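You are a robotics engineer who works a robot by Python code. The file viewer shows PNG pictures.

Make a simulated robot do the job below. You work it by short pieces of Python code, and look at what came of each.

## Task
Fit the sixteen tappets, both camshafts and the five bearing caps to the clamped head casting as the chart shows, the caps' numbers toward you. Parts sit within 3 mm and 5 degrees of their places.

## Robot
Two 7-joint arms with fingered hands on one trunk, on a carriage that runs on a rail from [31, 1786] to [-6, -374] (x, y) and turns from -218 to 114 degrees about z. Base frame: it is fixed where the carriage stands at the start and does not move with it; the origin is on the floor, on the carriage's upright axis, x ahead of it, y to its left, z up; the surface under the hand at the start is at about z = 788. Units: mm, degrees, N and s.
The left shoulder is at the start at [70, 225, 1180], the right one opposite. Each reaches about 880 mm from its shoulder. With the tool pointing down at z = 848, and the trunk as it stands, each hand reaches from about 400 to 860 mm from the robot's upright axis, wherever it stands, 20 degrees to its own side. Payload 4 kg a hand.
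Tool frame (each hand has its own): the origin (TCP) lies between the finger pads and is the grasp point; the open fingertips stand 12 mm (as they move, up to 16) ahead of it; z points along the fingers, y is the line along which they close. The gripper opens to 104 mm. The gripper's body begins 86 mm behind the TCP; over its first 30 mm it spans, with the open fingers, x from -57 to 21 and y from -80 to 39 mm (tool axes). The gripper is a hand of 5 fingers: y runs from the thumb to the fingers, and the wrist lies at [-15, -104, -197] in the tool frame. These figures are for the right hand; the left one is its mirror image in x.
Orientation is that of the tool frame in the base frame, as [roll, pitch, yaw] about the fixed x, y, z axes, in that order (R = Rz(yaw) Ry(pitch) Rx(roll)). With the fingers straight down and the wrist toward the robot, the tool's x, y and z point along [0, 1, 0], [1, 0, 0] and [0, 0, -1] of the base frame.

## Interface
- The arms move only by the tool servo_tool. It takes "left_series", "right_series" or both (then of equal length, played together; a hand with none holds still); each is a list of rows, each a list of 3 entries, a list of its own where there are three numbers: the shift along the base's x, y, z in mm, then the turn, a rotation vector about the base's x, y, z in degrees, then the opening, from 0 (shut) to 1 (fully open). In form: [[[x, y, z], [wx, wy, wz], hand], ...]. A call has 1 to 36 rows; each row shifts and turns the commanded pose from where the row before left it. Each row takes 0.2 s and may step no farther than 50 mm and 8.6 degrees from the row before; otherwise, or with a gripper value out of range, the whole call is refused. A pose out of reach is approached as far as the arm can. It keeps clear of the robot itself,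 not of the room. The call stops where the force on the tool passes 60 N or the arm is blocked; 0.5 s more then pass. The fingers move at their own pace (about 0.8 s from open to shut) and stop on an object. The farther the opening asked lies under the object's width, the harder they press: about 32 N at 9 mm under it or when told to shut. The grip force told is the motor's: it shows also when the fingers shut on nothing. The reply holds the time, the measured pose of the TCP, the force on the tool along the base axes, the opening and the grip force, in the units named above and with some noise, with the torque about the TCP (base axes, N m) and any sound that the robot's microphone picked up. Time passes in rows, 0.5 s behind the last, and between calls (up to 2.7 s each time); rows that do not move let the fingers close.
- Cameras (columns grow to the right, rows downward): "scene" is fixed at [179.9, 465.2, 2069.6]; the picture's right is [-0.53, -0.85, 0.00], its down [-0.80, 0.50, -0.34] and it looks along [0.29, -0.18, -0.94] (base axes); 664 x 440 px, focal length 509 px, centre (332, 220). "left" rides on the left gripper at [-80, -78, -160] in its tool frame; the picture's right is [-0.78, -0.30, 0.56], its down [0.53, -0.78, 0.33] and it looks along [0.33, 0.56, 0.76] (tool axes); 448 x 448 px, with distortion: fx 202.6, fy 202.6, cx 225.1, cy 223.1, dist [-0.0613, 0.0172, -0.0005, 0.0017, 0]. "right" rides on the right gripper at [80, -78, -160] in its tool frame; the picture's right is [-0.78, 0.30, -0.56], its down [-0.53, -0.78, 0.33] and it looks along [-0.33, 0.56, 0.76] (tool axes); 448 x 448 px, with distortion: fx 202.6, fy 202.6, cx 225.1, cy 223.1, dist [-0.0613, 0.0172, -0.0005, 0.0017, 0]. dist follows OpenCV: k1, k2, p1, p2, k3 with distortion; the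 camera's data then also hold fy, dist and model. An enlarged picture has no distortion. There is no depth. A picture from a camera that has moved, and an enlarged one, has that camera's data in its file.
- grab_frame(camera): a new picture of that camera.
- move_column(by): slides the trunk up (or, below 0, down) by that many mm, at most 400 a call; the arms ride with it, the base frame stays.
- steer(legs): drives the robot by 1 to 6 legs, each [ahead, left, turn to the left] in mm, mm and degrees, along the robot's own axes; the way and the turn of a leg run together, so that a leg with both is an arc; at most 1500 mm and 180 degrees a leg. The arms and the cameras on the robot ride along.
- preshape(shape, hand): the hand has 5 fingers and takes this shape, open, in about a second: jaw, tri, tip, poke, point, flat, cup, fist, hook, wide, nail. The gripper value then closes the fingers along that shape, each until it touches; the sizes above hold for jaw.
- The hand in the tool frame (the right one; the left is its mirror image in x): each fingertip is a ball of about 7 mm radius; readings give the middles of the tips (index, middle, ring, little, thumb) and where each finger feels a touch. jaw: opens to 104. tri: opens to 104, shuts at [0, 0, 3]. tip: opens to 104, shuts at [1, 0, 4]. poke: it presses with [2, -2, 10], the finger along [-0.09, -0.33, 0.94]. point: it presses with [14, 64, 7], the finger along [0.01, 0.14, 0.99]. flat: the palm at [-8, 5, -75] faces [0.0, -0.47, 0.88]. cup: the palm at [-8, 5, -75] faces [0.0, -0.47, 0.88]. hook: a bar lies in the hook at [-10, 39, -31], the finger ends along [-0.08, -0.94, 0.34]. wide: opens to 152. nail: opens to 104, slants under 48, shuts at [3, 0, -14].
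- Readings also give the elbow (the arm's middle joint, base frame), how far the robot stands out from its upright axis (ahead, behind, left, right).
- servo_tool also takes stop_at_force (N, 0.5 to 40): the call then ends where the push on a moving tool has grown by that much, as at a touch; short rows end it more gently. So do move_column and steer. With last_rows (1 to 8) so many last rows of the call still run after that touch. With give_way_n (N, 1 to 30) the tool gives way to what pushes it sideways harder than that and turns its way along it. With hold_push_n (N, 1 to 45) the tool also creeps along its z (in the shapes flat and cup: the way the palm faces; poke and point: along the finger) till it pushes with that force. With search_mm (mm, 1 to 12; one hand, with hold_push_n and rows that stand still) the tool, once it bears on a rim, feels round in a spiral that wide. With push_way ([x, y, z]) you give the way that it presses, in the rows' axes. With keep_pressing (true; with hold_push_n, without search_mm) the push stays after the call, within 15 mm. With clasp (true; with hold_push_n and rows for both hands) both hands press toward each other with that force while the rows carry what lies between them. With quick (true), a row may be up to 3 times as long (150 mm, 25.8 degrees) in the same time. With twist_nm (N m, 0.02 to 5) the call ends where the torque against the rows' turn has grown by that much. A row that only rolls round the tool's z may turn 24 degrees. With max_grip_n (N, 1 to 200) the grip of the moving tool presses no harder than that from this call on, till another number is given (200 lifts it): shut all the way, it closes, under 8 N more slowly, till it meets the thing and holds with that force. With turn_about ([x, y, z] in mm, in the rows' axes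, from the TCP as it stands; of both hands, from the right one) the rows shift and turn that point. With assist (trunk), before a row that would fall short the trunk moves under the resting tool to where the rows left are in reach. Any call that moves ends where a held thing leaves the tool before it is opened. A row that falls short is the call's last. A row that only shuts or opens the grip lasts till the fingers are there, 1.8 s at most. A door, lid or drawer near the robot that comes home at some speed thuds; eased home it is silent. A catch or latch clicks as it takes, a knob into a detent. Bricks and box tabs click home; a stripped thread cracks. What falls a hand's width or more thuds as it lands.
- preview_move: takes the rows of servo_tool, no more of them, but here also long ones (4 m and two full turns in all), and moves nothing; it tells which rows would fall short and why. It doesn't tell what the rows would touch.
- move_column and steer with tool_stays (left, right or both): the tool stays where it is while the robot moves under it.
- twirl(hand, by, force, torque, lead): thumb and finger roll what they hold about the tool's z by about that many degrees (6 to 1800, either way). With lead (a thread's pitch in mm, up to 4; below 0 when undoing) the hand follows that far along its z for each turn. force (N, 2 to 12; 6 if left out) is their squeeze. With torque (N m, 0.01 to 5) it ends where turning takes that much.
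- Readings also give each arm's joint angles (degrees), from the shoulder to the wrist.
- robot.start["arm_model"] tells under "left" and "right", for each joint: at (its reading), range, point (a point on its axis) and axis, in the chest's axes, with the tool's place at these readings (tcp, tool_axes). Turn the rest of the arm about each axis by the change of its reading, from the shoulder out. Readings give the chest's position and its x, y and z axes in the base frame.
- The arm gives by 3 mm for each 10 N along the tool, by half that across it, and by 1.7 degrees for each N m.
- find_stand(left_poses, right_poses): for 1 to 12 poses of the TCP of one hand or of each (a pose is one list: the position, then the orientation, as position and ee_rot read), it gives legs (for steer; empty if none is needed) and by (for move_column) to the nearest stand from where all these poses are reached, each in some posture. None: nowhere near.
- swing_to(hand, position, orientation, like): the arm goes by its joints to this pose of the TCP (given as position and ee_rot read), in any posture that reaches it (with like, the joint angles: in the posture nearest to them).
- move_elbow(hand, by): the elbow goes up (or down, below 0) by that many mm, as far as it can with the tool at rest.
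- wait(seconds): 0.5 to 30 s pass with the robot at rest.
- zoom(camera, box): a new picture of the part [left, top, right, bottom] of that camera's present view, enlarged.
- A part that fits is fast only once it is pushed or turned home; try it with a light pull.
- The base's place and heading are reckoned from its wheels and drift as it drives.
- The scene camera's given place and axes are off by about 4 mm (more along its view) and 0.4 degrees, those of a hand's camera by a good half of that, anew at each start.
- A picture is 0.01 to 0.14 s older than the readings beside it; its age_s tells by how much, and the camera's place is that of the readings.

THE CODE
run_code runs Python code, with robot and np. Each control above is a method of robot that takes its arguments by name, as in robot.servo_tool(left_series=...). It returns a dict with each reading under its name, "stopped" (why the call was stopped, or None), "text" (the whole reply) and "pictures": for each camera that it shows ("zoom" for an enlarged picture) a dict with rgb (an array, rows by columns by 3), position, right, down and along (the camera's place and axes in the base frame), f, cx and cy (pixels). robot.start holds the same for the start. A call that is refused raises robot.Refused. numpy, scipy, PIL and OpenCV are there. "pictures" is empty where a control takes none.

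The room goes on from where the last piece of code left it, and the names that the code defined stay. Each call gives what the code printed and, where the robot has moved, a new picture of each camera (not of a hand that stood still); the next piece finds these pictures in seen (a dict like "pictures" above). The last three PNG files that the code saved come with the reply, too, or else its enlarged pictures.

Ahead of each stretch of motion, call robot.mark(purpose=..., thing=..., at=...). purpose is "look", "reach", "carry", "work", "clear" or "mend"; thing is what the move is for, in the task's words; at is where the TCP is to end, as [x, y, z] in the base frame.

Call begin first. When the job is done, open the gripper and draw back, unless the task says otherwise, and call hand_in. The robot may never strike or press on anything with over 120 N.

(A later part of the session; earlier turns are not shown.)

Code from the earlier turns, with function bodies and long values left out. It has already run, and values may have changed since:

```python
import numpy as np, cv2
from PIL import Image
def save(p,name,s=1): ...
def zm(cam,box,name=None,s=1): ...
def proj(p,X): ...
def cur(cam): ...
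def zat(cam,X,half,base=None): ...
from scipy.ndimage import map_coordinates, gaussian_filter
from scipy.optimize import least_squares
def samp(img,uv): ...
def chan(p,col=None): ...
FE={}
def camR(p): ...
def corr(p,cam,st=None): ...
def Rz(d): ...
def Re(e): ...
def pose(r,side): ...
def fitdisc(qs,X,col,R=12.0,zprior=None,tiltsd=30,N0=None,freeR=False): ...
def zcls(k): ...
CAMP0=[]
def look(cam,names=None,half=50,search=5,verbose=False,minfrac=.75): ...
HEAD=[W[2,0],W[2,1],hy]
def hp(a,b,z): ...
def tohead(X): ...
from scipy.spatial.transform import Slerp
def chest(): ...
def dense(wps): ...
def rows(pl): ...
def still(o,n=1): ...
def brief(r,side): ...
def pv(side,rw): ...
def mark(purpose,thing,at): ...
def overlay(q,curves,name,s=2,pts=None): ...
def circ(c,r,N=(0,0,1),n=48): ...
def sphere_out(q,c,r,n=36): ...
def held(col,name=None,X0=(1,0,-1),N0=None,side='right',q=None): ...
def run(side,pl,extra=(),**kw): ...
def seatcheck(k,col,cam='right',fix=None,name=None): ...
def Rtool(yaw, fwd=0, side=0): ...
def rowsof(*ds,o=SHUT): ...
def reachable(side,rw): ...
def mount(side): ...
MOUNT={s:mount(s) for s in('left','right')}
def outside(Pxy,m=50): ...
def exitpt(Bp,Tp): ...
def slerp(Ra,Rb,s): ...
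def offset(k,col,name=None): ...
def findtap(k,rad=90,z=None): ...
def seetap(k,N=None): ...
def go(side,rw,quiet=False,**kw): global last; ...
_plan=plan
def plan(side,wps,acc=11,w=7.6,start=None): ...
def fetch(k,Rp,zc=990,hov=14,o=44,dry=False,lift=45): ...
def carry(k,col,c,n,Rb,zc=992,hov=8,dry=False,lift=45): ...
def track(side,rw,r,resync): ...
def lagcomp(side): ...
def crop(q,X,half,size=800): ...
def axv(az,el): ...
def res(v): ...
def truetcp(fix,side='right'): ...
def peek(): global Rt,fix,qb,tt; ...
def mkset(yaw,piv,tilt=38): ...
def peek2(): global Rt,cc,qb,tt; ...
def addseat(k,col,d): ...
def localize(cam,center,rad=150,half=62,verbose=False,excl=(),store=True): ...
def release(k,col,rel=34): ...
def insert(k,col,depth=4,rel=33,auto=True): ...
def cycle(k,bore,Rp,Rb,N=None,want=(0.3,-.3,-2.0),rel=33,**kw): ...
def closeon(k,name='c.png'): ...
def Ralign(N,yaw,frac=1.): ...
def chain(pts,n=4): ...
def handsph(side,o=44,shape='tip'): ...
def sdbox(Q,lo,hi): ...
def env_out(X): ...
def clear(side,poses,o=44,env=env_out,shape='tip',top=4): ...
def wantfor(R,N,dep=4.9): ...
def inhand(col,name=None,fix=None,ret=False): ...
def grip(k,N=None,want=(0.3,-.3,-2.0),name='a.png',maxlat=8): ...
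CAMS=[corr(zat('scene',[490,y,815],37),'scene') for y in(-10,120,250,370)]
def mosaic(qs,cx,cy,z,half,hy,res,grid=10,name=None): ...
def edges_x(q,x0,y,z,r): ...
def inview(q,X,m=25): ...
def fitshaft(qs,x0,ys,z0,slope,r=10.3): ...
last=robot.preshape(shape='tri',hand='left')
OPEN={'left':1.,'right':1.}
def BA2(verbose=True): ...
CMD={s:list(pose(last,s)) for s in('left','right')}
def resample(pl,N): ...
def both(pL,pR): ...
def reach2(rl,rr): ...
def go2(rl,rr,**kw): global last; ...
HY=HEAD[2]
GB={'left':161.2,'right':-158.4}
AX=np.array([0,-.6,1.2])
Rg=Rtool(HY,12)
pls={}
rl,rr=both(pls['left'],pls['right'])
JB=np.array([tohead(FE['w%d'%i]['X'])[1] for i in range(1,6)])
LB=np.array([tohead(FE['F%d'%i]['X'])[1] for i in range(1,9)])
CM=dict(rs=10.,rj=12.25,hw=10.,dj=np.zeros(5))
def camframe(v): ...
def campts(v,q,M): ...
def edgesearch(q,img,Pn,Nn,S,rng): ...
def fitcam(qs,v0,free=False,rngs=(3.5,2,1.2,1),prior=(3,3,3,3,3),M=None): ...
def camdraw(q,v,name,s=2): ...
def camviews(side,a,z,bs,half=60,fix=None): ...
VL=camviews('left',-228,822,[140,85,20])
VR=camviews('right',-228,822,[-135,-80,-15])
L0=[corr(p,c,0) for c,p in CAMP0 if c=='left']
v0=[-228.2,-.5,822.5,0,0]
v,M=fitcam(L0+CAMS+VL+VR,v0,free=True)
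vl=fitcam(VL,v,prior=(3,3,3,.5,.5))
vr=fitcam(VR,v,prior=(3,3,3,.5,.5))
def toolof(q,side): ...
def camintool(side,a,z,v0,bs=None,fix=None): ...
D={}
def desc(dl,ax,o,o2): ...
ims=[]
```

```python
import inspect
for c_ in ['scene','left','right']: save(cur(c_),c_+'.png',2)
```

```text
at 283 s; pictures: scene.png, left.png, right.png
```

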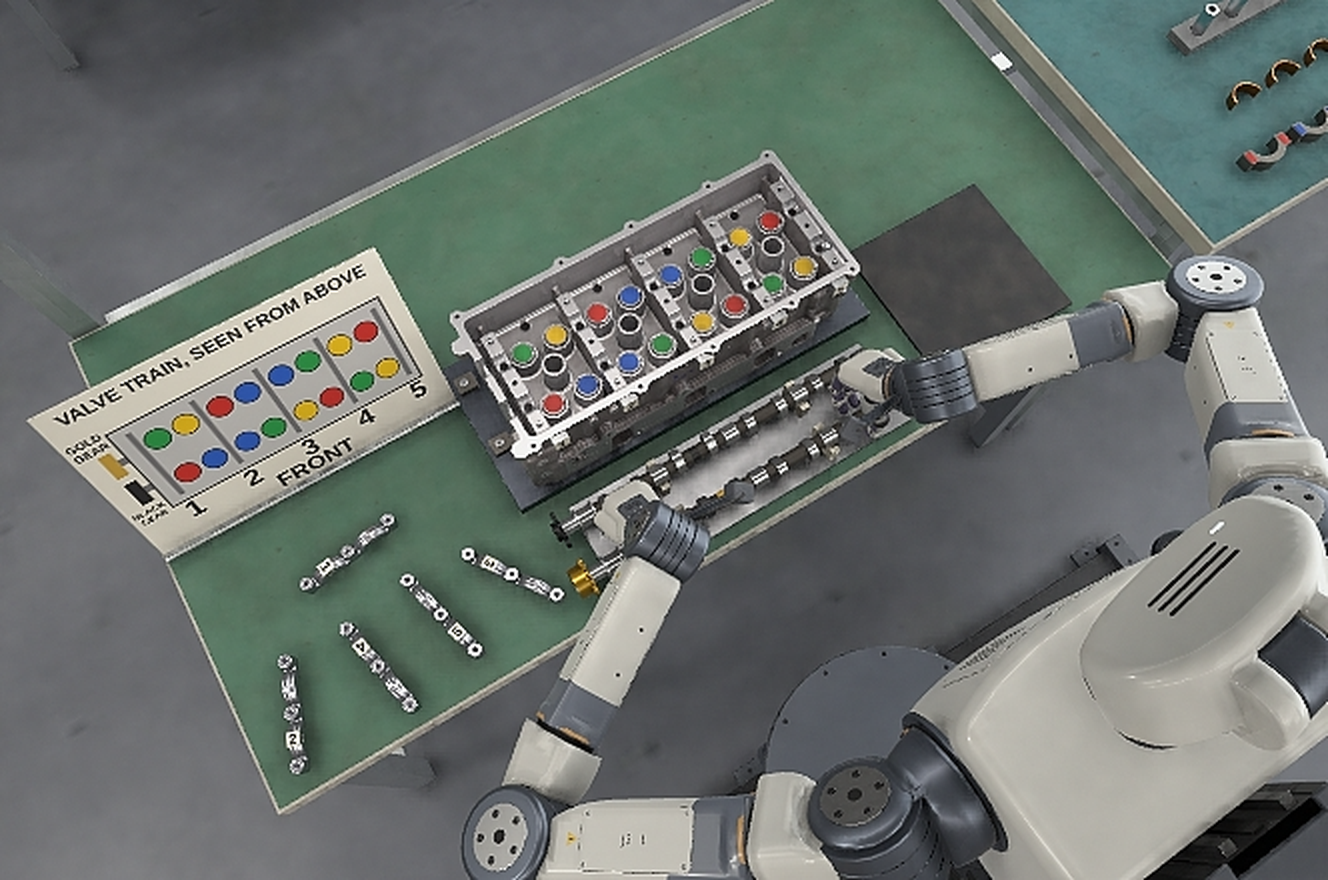

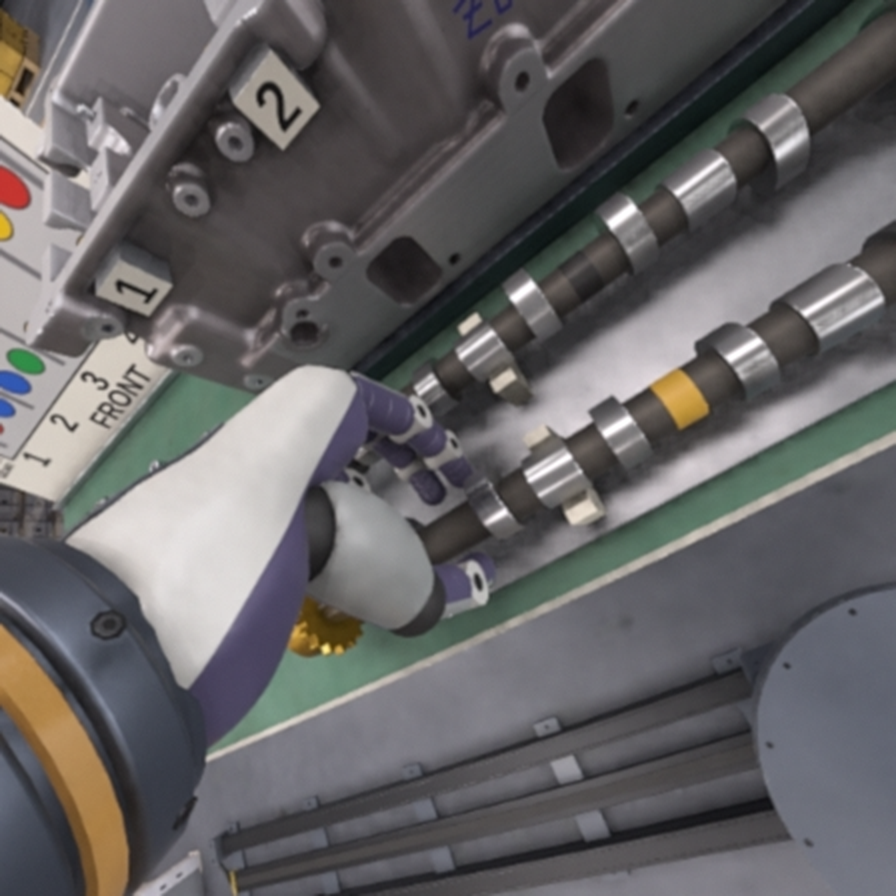

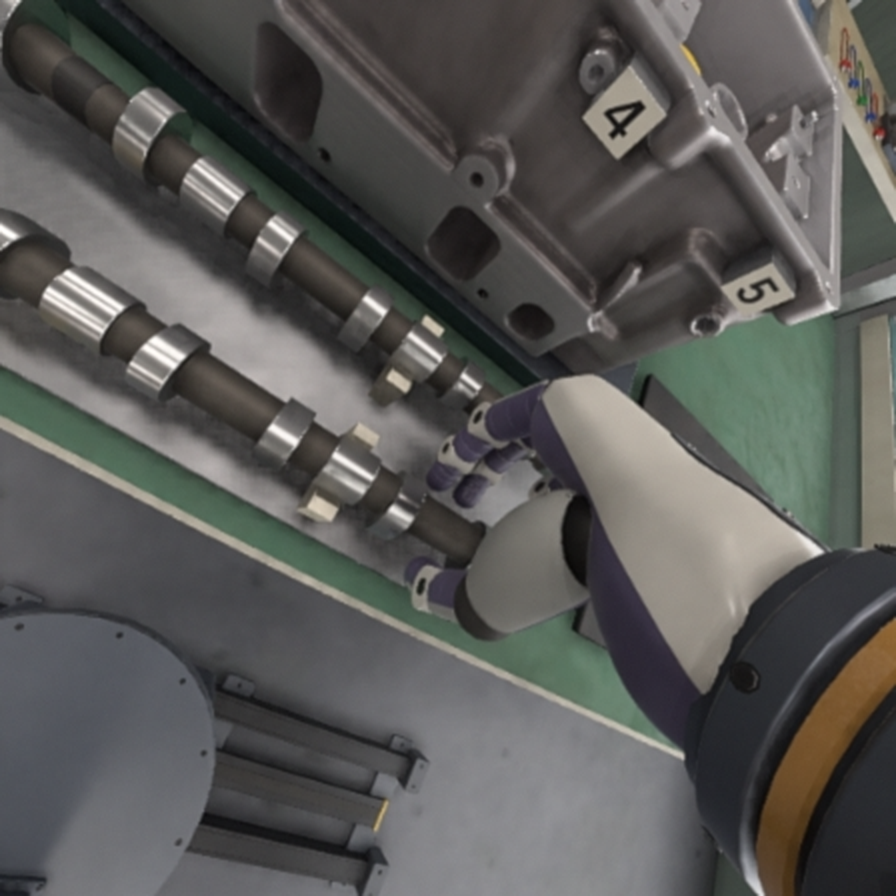

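```python
mark('reach','gold-gear camshaft',CMD['left'][0]+D['left'])
o0=OPEN['left']
rl=rowsof(D['left'],o=o0*.92)+still(0,3); rr=rowsof(D['right']*0,o=o0*.92)+still(0,3)
r=go2(rl,rr,max_grip_n=24)
print(r['left_fingertips'],r['right_fingertips'])
zl=zm('left',[170,190,300,320],'zl.png'); zr=zm('right',[160,190,290,320],'zr.png')
```

```text
left t 285.5 p [455.5 307.8 822.2] e [ 0.5 -1.1  0.1] F [-1.5, -1.8, 0.3] [-0.88, -1.18, 0.11] T [-0.06, -0.03, -0.02] w 13.4 g 24.2 q [ 42  53 -61 122  39 -81  60]
    tips [[-7.2, 13.6, 3.8], [9.7, 13.3, 3.1], [-0.3, -15.7, 2.4]] touch [[-6.7, 8.7, 3.8], [10.0, 8.8, 2.7], None, None, [-0.1, -10.2, 2.6]]
right t 285.5 p [449.2 -10.9 822. ] e [ 0.4 -0.6 -0.3] F [1.0, -0.4, 0.4] [1.16, 0.12, 0.0] T [-0.02, -0.03, 0.0] w 12.4 g 23.8 q [  57   43  -81  121 -142   86 -101]
    tips [[9.2, 14.0, 3.6], [-7.4, 14.2, 4.4], [1.3, -15.2, 3.1]] touch [[9.5, 9.3, 4.2], [-8.0, 9.9, 4.4], None, None, [1.4, -10.0, 2.8]]
[[-7.2, 13.6, 3.8], [9.7, 13.3, 3.1], [23.7, -6.5, -64.3], [35.7, -8.5, -69.2], [-0.3, -15.7, 2.4]] [[9.2, 14.0, 3.6], [-7.4, 14.2, 4.4], [-25.4, -6.7, -64.2], [-37.1, -7.1, -69.4], [1.3, -15.2, 3.1]]
at 286 s; pictures: scene, right, left, zl.png, zr.png
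```

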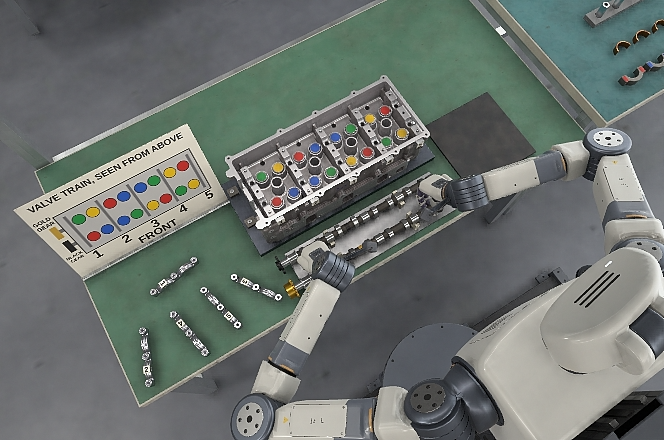

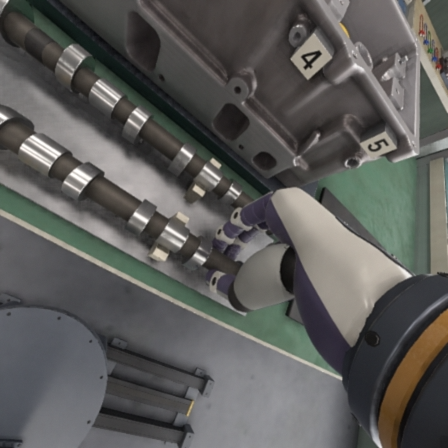

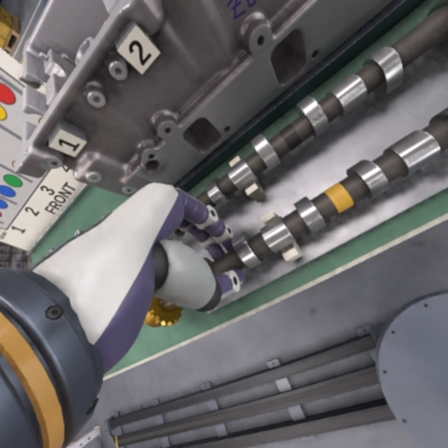

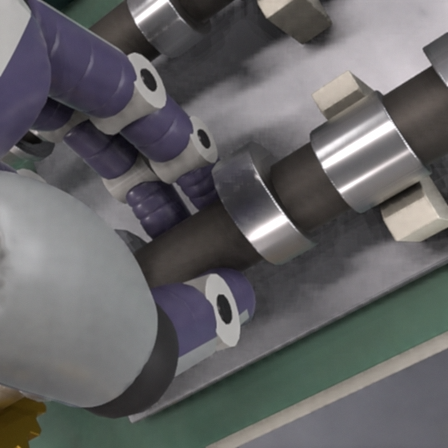

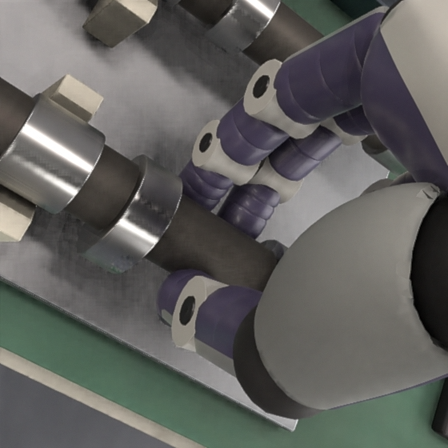

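```python
mark('carry','gold-gear camshaft',hp(31,GB['left'],933))
rw=rowsof([0,0,2],[0,0,4],[0,0,7],[0,0,9],[0,0,8],[0,0,5],o=0)
r=go2(rw,rw)
cL=camintool('left',-227,855,[-227,-.5,855,0,0]); cR=camintool('right',-227,855,[-227,-.5,855,0,0])
```

```text
left t 288.0 p [453.6 308.7 857.2] e [-0.8 -0.1  0. ] F [0.6, 0.1, -10.2]  T [0.02, -0.06, 0.01] w 13.0 g 23.9 q [ 45  54 -59 125  43 -86  60]
    tips [[-7.5, 13.2, 4.9], [9.9, 14.1, 3.5], [0.5, -14.9, 2.2]] touch [[-7.2, 9.5, 4.1], [10.6, 9.5, 3.5], None, None, [0.7, -10.3, 3.2]]
right t 288.0 p [449.4 -10.  855.6] e [ 0.4  0.2 -1. ] F [-1.3, -0.2, -6.2]  T [0.0, -0.05, 0.01] w 12.4 g 24.1 q [  60   43  -78  124 -138   89 -102]
    tips [[9.2, 14.0, 3.6], [-7.4, 14.2, 4.4], [1.3, -15.2, 3.1]] touch [[9.2, 10.3, 4.3], [-8.2, 9.4, 4.3], None, None, [0.9, -8.7, 3.3]]
cam [-228.52   -1.52  855.11   -1.95    0.1 ] sd [0.09 0.03 0.14 0.22 0.38] n 92 med 0.07
left axis in tool [ 1.2 -0.7  2.7] dir [-0.6  0.1]
cam [-228.04   -1.72  856.09   -2.06    0.22] sd [0.07 0.03 0.12 0.2  0.43] n 98 med 0.10
right axis in tool [ 0.1 -0.9  1.4] dir [-0.2 -0.2]
at 288 s; pictures: scene, right, left, 1207_zoom.png, 1208_zoom.png, 1209_zoom.png
```

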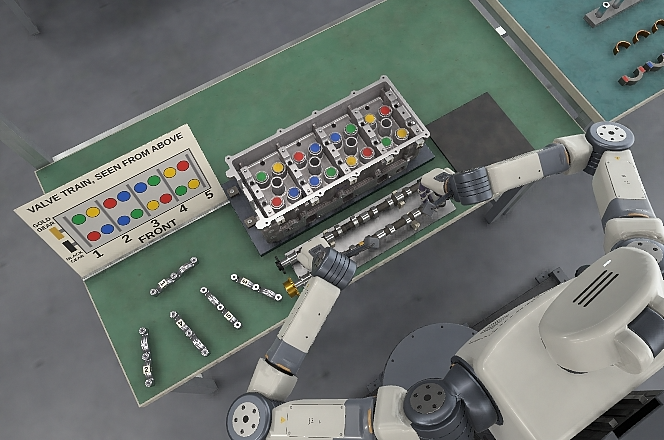

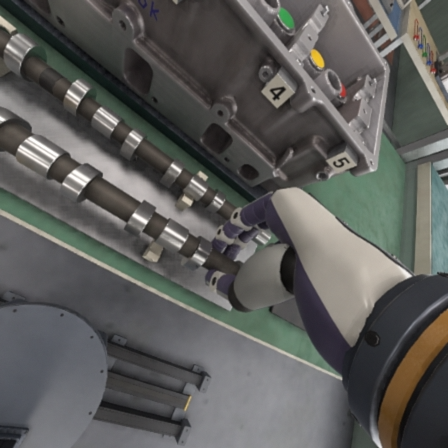

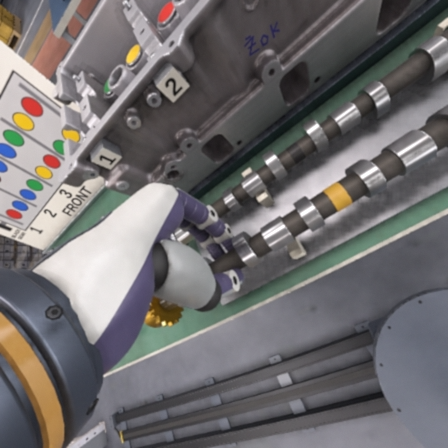

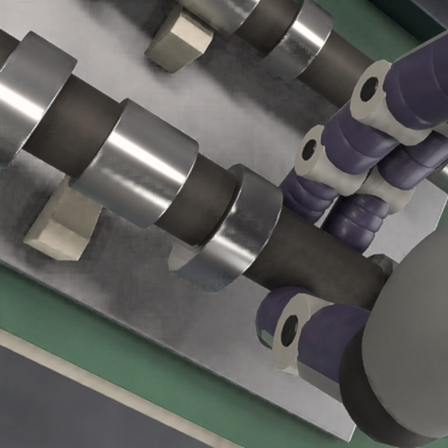

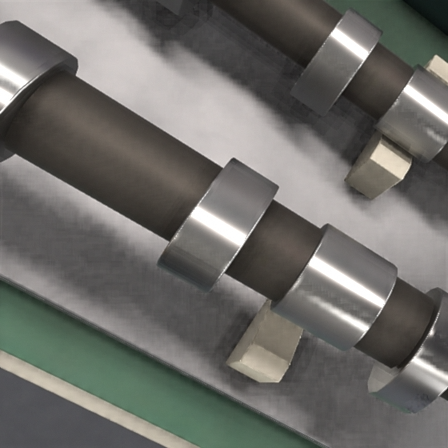

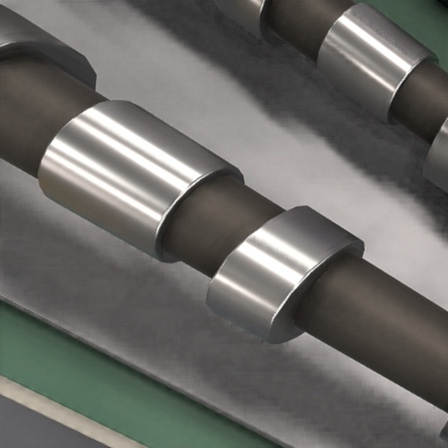

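```python
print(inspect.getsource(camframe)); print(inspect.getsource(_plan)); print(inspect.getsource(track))
for i in range(2):
    cL=camintool('left',-228,855,cL[2]); cR=camintool('right',-228,855,cR[2])
print(robot.grab_frame(camera='left')['time'])
```

```text
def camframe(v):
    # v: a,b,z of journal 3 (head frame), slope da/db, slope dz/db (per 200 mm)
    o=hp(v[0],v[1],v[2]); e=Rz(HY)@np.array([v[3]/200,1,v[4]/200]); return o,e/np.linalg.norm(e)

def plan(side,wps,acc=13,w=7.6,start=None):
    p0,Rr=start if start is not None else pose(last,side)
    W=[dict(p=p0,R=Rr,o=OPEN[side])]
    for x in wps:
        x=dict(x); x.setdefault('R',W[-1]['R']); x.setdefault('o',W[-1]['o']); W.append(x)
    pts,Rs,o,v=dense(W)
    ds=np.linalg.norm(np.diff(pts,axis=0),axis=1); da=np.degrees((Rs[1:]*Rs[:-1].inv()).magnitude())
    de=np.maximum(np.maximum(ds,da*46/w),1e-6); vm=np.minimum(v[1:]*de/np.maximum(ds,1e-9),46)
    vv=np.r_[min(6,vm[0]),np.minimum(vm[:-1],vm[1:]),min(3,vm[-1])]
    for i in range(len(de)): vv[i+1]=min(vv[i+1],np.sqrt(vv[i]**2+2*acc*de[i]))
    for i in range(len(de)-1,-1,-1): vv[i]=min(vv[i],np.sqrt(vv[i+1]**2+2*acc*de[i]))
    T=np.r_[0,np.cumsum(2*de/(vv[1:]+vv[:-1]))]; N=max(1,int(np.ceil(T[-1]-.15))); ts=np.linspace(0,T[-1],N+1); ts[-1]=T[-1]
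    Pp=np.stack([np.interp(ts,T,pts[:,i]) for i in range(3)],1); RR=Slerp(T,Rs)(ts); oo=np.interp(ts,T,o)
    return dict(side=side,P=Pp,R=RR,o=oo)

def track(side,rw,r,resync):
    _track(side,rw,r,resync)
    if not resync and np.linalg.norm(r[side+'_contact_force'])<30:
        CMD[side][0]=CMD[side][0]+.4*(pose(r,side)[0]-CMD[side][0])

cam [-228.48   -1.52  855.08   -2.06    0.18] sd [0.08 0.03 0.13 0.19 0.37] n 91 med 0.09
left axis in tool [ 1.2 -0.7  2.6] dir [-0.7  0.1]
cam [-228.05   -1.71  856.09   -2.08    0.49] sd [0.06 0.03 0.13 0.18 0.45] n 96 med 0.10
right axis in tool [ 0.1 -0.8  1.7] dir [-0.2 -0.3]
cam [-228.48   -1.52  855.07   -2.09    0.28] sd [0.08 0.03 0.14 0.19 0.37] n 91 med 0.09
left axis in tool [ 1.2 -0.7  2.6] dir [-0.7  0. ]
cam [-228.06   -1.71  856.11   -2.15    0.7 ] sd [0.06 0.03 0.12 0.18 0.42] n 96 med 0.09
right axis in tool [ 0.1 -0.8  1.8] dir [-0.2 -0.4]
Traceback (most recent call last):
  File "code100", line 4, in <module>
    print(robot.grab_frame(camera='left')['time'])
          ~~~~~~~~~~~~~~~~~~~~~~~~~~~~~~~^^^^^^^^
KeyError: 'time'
at 288 s; pictures: 1224_zoom.png, 1225_zoom.png, 1226_zoom.png
```

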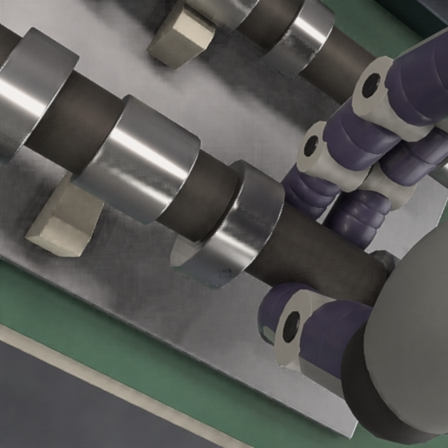

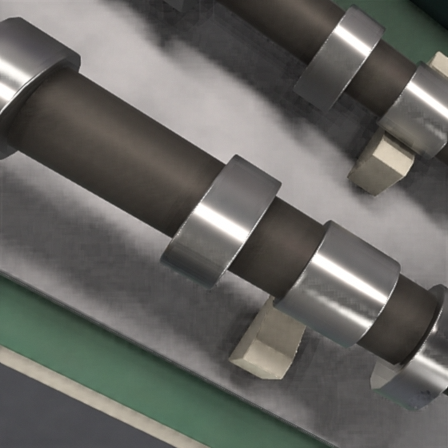

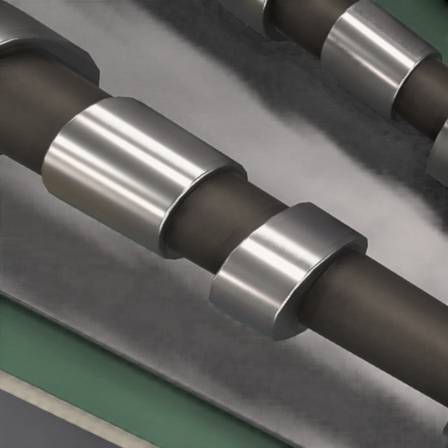

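```python
CT={'left':cL[0],'right':cR[0]}
def campath(side,pts,Rg,v=28,acc=6):
    off=-Rg@CT[side]
    return plan(side,[dict(p=hp(a,GB[side],z)+off,R=Rg,o=0,v=v,b=bl) for a,z,bl in pts],acc=acc)
Rg=Rtool(HY,12)
pts=[(-205,985,70),(31,992,28),(31,961,0)]
pL=campath('left',pts,Rg); pR=campath('right',pts,Rg)
rl,rr=both(pL,pR); print(len(rl))
for p in resample(pL,len(rl))['P']: print(tohead(p),end=' ')
print(); print(np.abs(np.array([a[0] for a in rl])-np.array([a[0] for a in rr])).max(0), np.sum([a[1] for a in rl],0), np.sum([a[1] for a in rr],0))
print(reach2(rl,rr))
```

```text
17
[-227.2  159.2  857.2] [-225.7  159.3  865.7] [-223.2  159.4  879.7] [-219.6  159.5  899.2] [-215.   159.6  924.1] [-205.9  159.8  949.6] [-189.3  159.9  970.7] [-165.8  160.   984. ] [-139.3  160.   989.1] [-112.2  160.   990.1] [-85.1 160.  990.9] [-58.1 160.  991.7] [-31.  160.  992.5] [ -4.2 160.  993.3] [ 18.2 160.  991.6] [ 29.9 160.  980.1] [ 32.2 160.  969.1] [ 32.3 160.  963.4] 
[0.1 0.1 0. ] [-0.  0. -0.] [-0.  0.  0.]
True
at 288 s; pictures: scene
```

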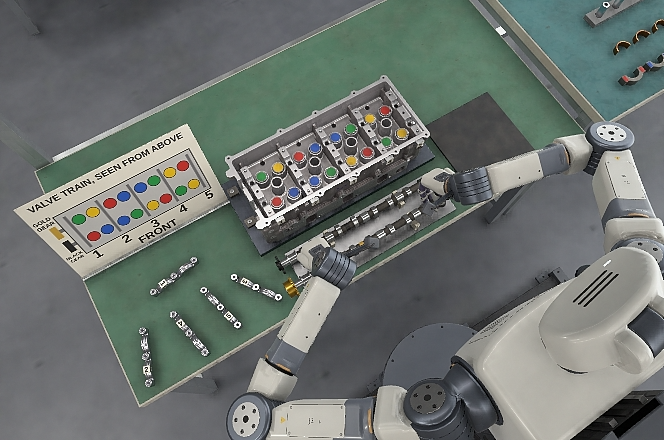

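```python
r=go2(rl,rr)
fL=localize('left',hp(0,110,925),rad=150,store=False); fR=localize('right',hp(0,-110,925),rad=150,store=False)
cL=camintool('left',31,961,[31,0,961,0,0],fix=fL); cR=camintool('right',31,961,[31,0,961,0,0],fix=fR)
save(cur('left'),'l.png',2); save(cur('right'),'r.png',2)
```

```text
left t 292.7 p [713.  306.  964.4] e [-0.5  0.7  0.6] F [0.1, -1.6, -10.2]  T [-0.03, -0.03, 0.04] w 12.6 g 24.1 q [ 74  24 -57  63  52 -83  28]
    tips [[-7.5, 13.2, 4.9], [9.9, 14.1, 3.5], [0.5, -14.6, 2.5]] touch [[-7.2, 8.9, 3.9], [9.8, 8.5, 3.7], None, None, [0.2, -10.4, 2.7]]
right t 292.7 p [707.9 -12.6 962.3] e [-0.   0.6 -0.2] F [0.3, 1.4, -5.5]  T [-0.02, -0.02, 0.1] w 12.1 g 23.6 q [  80   21  -71   65 -122   81 -138]
    tips [[9.2, 14.0, 3.6], [-7.4, 14.2, 4.4], [1.3, -15.2, 3.1]] touch [[9.2, 9.1, 3.9], [-8.4, 9.6, 3.5], None, None, [1.4, -9.1, 3.4]]
loc 10 rms 0.06 shift [ 1.01 -0.26  0.91] turn [-0.02 -0.06 -0.05]
loc 12 rms 0.04 shift [ 0.29  0.82 -1.34] turn [0.15 0.03 0.06]
cam [ 30.92   2.17 961.29  -0.31  -0.11] sd [0.08 0.03 0.12 0.19 0.37] n 92 med 0.10
left axis in tool [ 1.3 -0.9  3. ] dir [-0.2  0.3]
cam [ 30.97   2.04 961.77  -0.44   0.06] sd [0.07 0.03 0.12 0.19 0.37] n 90 med 0.10
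right axis in tool [ 0.1 -0.7  2.2] dir [-0.1 -0.1]
at 293 s; pictures: scene, right, left, l.png, r.png
```

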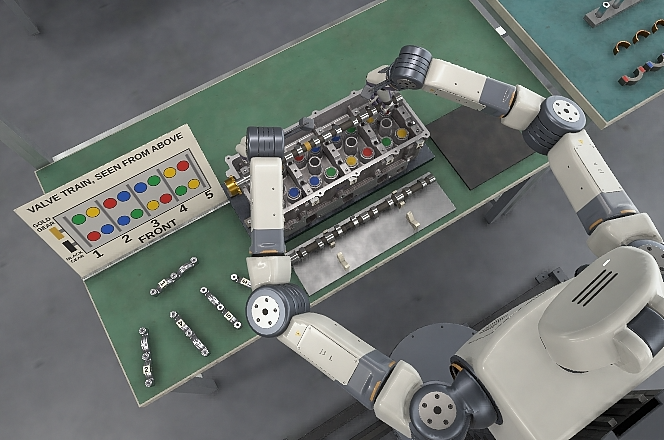

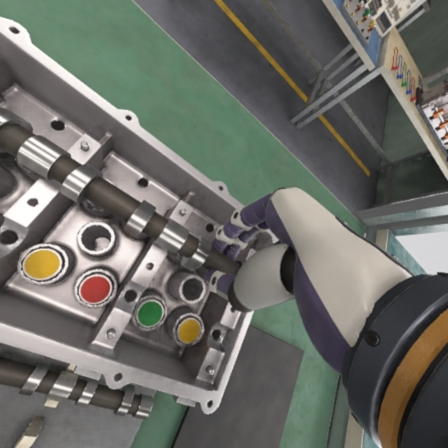

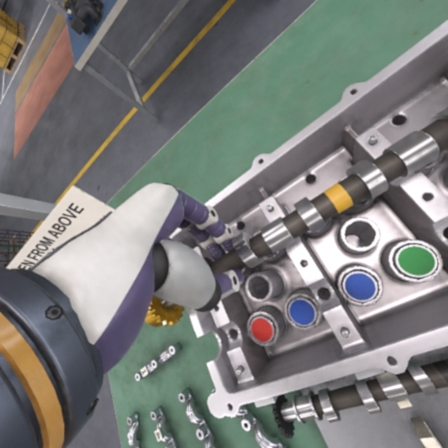

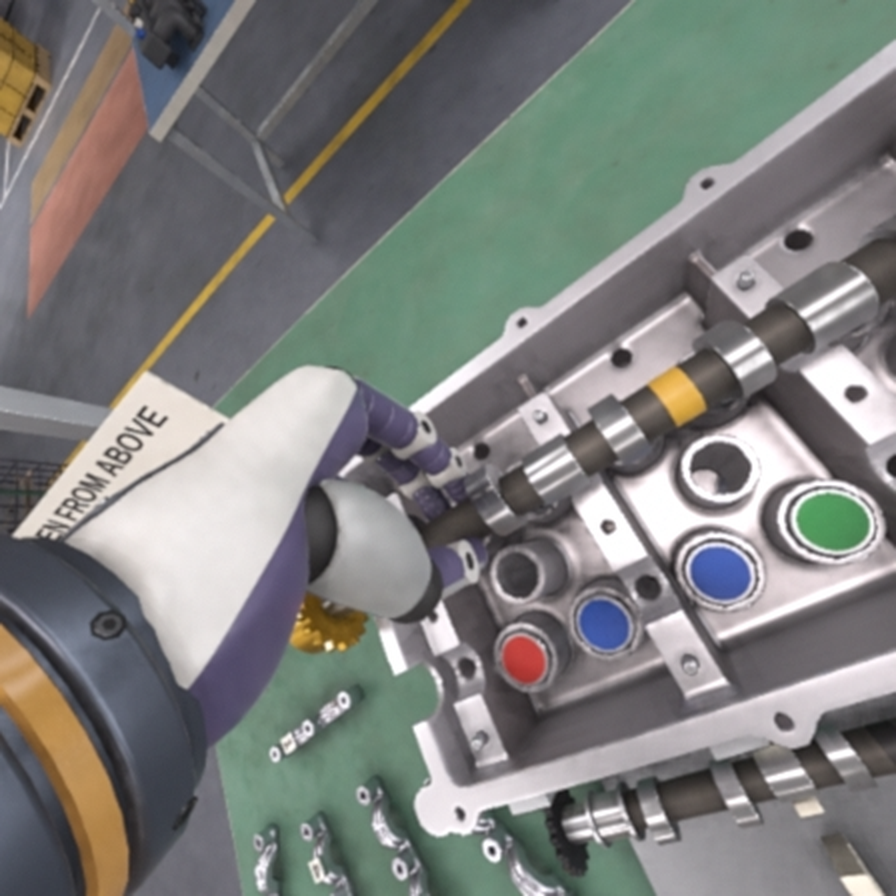

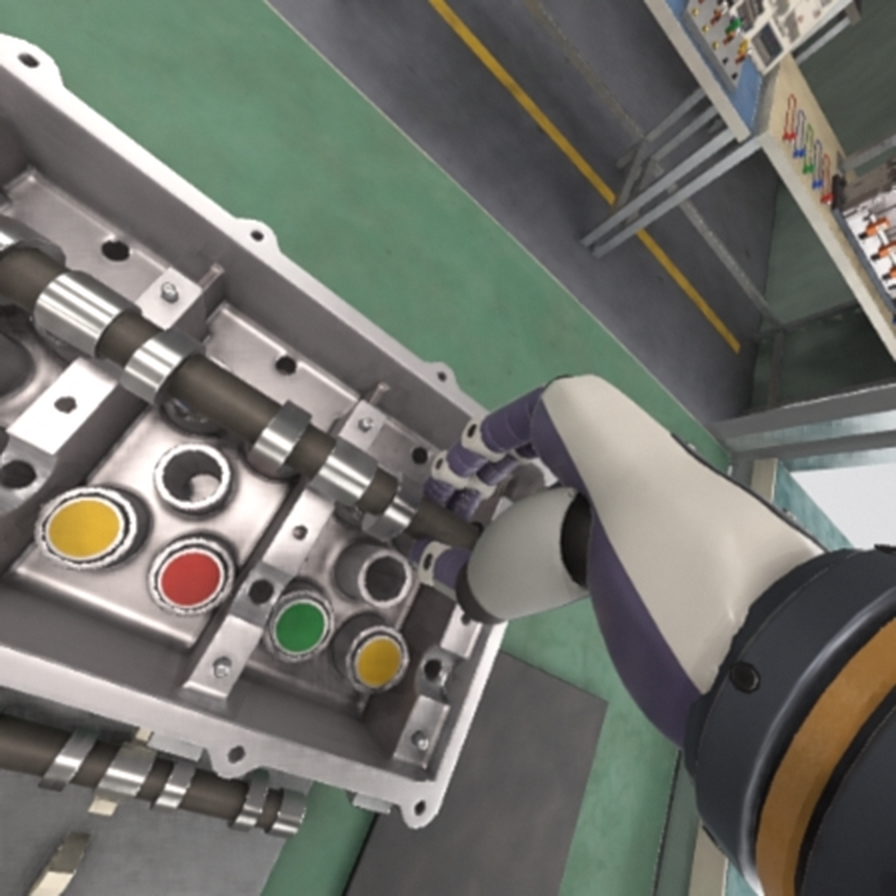

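```python
print(CM,JB,LB)
zm('scene',[215,150,275,190+10],'s1.png',1.5)
zm('left',[180,380,330,448],'l1.png',2)
```

```text
{'rs': np.float64(9.914077777404591), 'rj': np.float64(12.166773149741996), 'hw': np.float64(9.984357493849133), 'dj': array([0., 0., 0., 0., 0.])} [ 215.4  108.5    0.5 -106.2 -209.8] [ 186.1  138.2   78.5   30.6  -28.8  -76.7 -134.3 -182.1]
at 293 s; pictures: s1.png, l1.png
```

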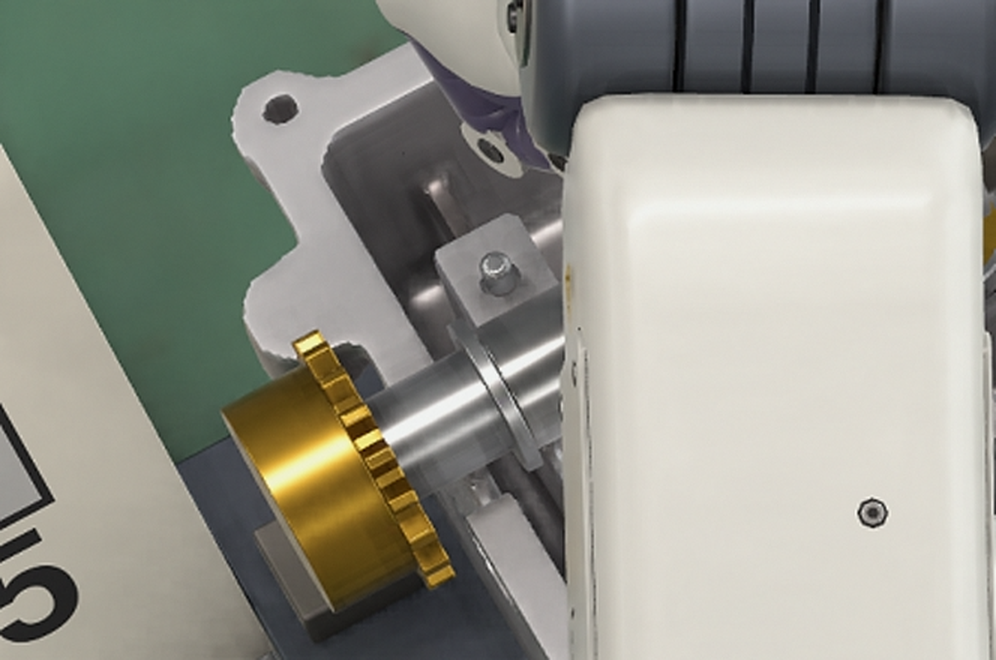

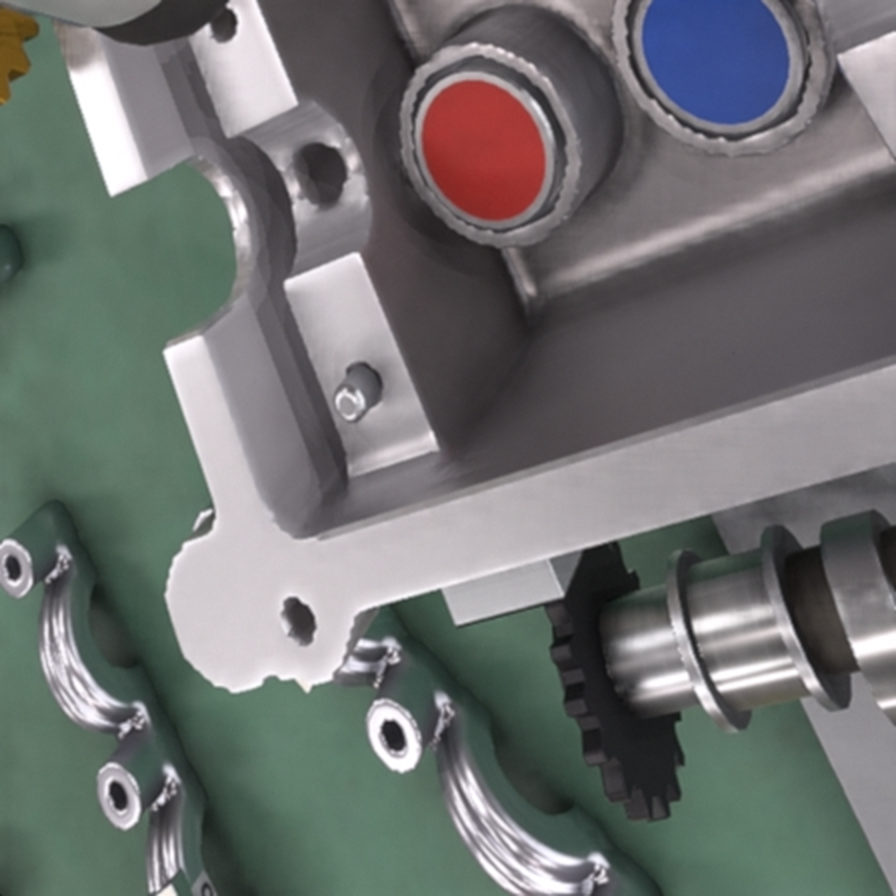

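```python
for k in sorted(FE):
    if k[0] in 'whs': print(k,tohead(FE[k]['X']),end='; ')
print()
q=corr(zat('scene',hp(31,220,950),16),'scene')
o_,e_=camframe(cL[2]); ua=Rz(HY)@np.array([1,0,0]); uz=np.array([0,0,1.])
def ring(c,r,n=120): t=np.linspace(0,2*np.pi,n); return c+r*(np.outer(np.cos(t),ua)+np.outer(np.sin(t),uz))
def seg(A,B,n=40): return np.linspace(A,B,n)
it=[(ring(o_+e_*(JB[0]+10.3),15),(255,0,0)),(ring(o_+e_*(JB[0]+13.3),15),(255,0,255)),(seg(hp(45,JB[0]+8.5,932.4),hp(74,JB[0]+8.5,932.4)),(0,255,0)),(seg(hp(45,JB[0]-8.5,932.4),hp(74,JB[0]-8.5,932.4)),(0,255,0))]
overlay(q,it,'ov.png')
```

```text
hB2 [110.6  89.6 944.4]; hB3 [110.6 -12.2 944.4]; hB4 [ 110.4 -127.2  944.4]; hBR [ 110.3 -218.5  944.4]; hF2 [-85.5  89.5 944.4]; hF3 [-85.5 -12.4 944.4]; hF4 [ -85.  -127.2  944.4]; hFR [ -85.  -218.2  944.4]; sB1 [ 40.9 186.4 912. ]; sB2 [ 41.3 138.4 912. ]; sB3 [ 41.   78.8 912. ]; sB4 [ 41.1  30.9 912. ]; sB5 [ 40.5 -28.8 912. ]; sB6 [ 41.3 -76.7 912. ]; sB7 [  41.2 -134.2  912. ]; sB8 [  40.9 -181.8  912. ]; sF1 [-37.9 185.8 912. ]; sF2 [-38. 138. 912.]; sF3 [-38.  79. 912.]; sF4 [-37.9  30.8 912. ]; sF5 [-37.9 -28.7 912. ]; sF6 [-38.3 -76.6 912. ]; sF7 [ -37.8 -134.   912. ]; sF8 [ -38.  -181.9  912. ]; w1 [  1.7 215.4 932.4]; w2 [  1.6 108.5 932.4]; w3 [  1.6   0.5 932.4]; w4 [   1.8 -106.2  932.4]; w5 [   2.  -209.8  932.4]; 
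at 293 s; pictures: ov.png
```

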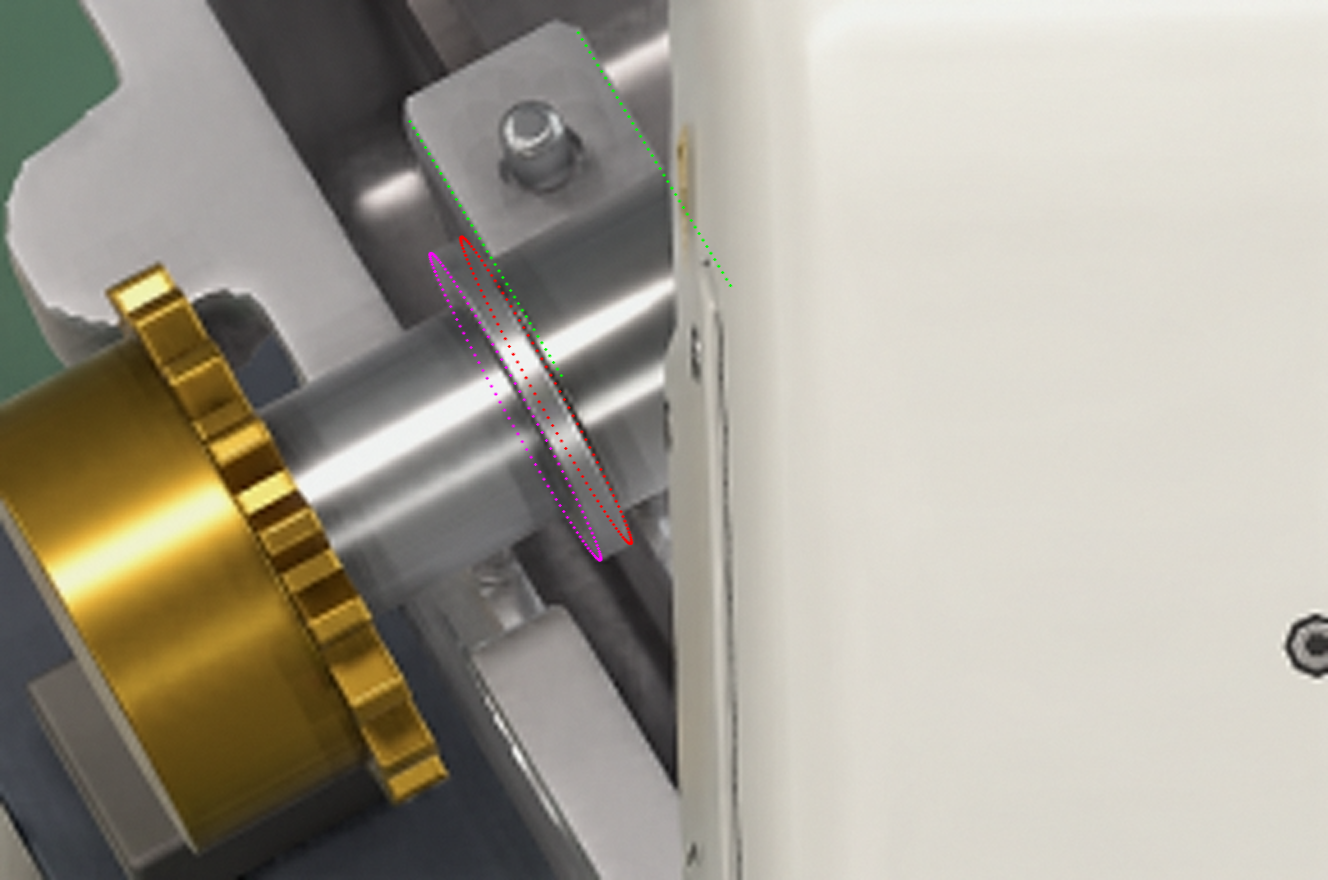

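```python
print(HEAD)
qL=fL(corr(zat('left',hp(0,108.5,932.4),70),'left')); qL3=fL(corr(zat('left',hp(0,0,932.4),90),'left'))
def hortho(q,a0,b0,z,ha,hb,res=6,name=None,grid=10):
    aa=a0+ha-(np.arange(int(2*ha*res))+.5)/res; bb=b0+hb-(np.arange(int(2*hb*res))+.5)/res
    A,Bq=np.meshgrid(aa,bb,indexing='ij'); Xs=hp(0,0,z)+np.outer(A.ravel(),Rz(HY)[:,0])+np.outer(Bq.ravel(),Rz(HY)[:,1])
    uv=proj(q,Xs).reshape(len(aa),len(bb),2).astype(np.float32)-.5
    im=cv2.remap(np.ascontiguousarray(q['rgb']).astype(np.uint8),uv[...,0],uv[...,1],cv2.INTER_CUBIC)
    if grid:
        ov=im.copy()
        for x in np.arange(np.ceil((a0-ha)/grid)*grid,a0+ha,grid):
            r_=int((a0+ha-x)*res); cv2.line(ov,(0,r_),(im.shape[1],r_),(0,255,255),1)
        for y in np.arange(np.ceil((b0-hb)/grid)*grid,b0+hb,grid):
            c_=int((b0+hb-y)*res); cv2.line(ov,(c_,0),(c_,im.shape[0]),(0,255,255),1)
        im=cv2.addWeighted(im,.7,ov,.3,0)
        for x in np.arange(np.ceil((a0-ha)/grid)*grid,a0+ha,grid): cv2.putText(im,'%d'%x,(2,int((a0+ha-x)*res)+4),0,.4,(255,255,0),1,cv2.LINE_AA)
        for y in np.arange(np.ceil((b0-hb)/grid)*grid,b0+hb,grid): cv2.putText(im,'%d'%y,(int((b0+hb-y)*res)-12,12),0,.4,(255,255,0),1,cv2.LINE_AA)
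    if name: Image.fromarray(im).save(name)
    return im
qR=fR(corr(zat('right',hp(0,-106,932.4),80),'right')); qL=fL(corr(zat('left',hp(0,108.5,932.4),80),'left'))
Image.fromarray(np.hstack([hortho(qL,0,108.5,932.4,80,25),hortho(qL3,0,0.5,932.4,80,25),hortho(qR,0,-106,932.4,80,25)])).save('w.png')
```

```text
[np.float64(678.7100507707539), np.float64(145.46906383394756), np.float64(-1.0521285466784132)]
at 293 s; pictures: w.png
```

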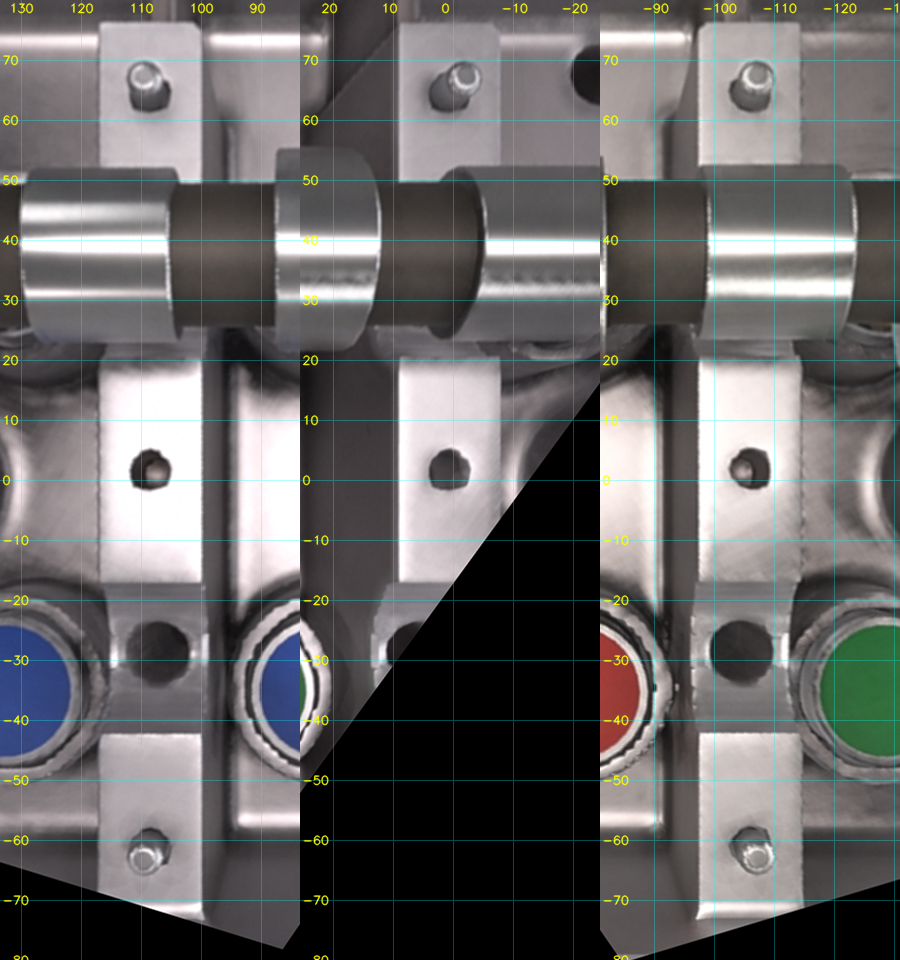

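```python
sh=Rz(HY)@np.array([1.75,0,0]); HEAD[0]+=sh[0]; HEAD[1]+=sh[1]
SA=31.3
vv=(cL[2]+cR[2])/2; vv[0]-=1.75
def camcorr(vv,a,z):
    out={}
    for s in('left','right'):
        b=GB[s]; da=a-(vv[0]+(vv[3]+.15)*b/200); dz=z-(vv[2]+vv[4]*b/200); out[s]=Rz(HY)@np.array([da,-vv[1],dz])
    return out
D=camcorr(vv,SA,943.5); print(D)
def dn(d,o=0): 
    lat=d*[1,1,0]; z=d*[0,0,1]
    return rowsof(lat*.5+z*.25,lat*.5+z*.33,z*.27,z*.15,o=o)
r=go2(dn(D['left']),dn(D['right']))
def cammeas(a,z):
    global fL,fR,cL,cR
    fL=localize('left',hp(0,110,925),rad=150,store=False); fR=localize('right',hp(0,-110,925),rad=150,store=False)
    cL=camintool('left',a,z,[a,0,z,0,0],fix=fL); cR=camintool('right',a,z,[a,0,z,0,0],fix=fR)
    return (cL[2]+cR[2])/2
vv=cammeas(SA,943.5)
save(zat('left',hp(20,140,932),70),'l.png',1.5); save(zat('right',hp(20,-140,932),70),'r.png',1.5); save(zat('scene',hp(31,220,940),16),'s.png',1)
```

```text
{'left': array([  2.2,  -2.1, -18. ]), 'right': array([  1.9,  -2.1, -18. ])}
left t 293.9 p [715.6 303.5 945.2] e [-0.1  0.2 -0.3] F [0.0, -2.5, -9.6]  T [-0.02, -0.04, 0.03] w 12.6 g 24.4 q [ 72  24 -57  62  52 -82  28]
    tips [[-6.7, 12.9, 3.8], [9.9, 14.1, 3.5], [1.2, -14.1, 2.4]] touch [[-7.4, 8.8, 3.8], [10.7, 9.2, 3.8], None, None, [0.9, -11.1, 2.7]]
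right t 293.9 p [709.  -15.9 946.1] e [-0.5 -0.3  1. ] F [-0.3, 2.9, -6.0]  T [0.02, -0.01, 0.03] w 12.1 g 23.9 q [  78   21  -71   64 -123   79 -138]
    tips [[9.2, 14.0, 3.6], [-7.4, 14.2, 4.4], [1.3, -15.2, 3.1]] touch [[9.7, 9.4, 4.3], [-8.2, 10.1, 4.3], None, None, [1.2, -10.3, 3.1]]
loc 8 rms 0.06 shift [-0.84  1.06 -0.15] turn [ 0.04  0.06 -0.03]
loc 11 rms 0.04 shift [-1.2   0.99 -0.79] turn [ 0.09  0.05 -0.06]
cam [ 30.55  -0.29 942.82  -0.87  -0.18] sd [0.1  0.03 0.14 0.23 0.41] n 87 med 0.09
left axis in tool [ 1.1 -1.2  2.9] dir [-0.3  0.4]
cam [ 30.41  -0.37 943.51  -1.04  -0.03] sd [0.07 0.03 0.12 0.19 0.37] n 91 med 0.10
right axis in tool [ 0.2 -0.5  2.4] dir [-0.2 -0. ]
at 294 s; pictures: scene, right, left, l.png, r.png, s.png
```

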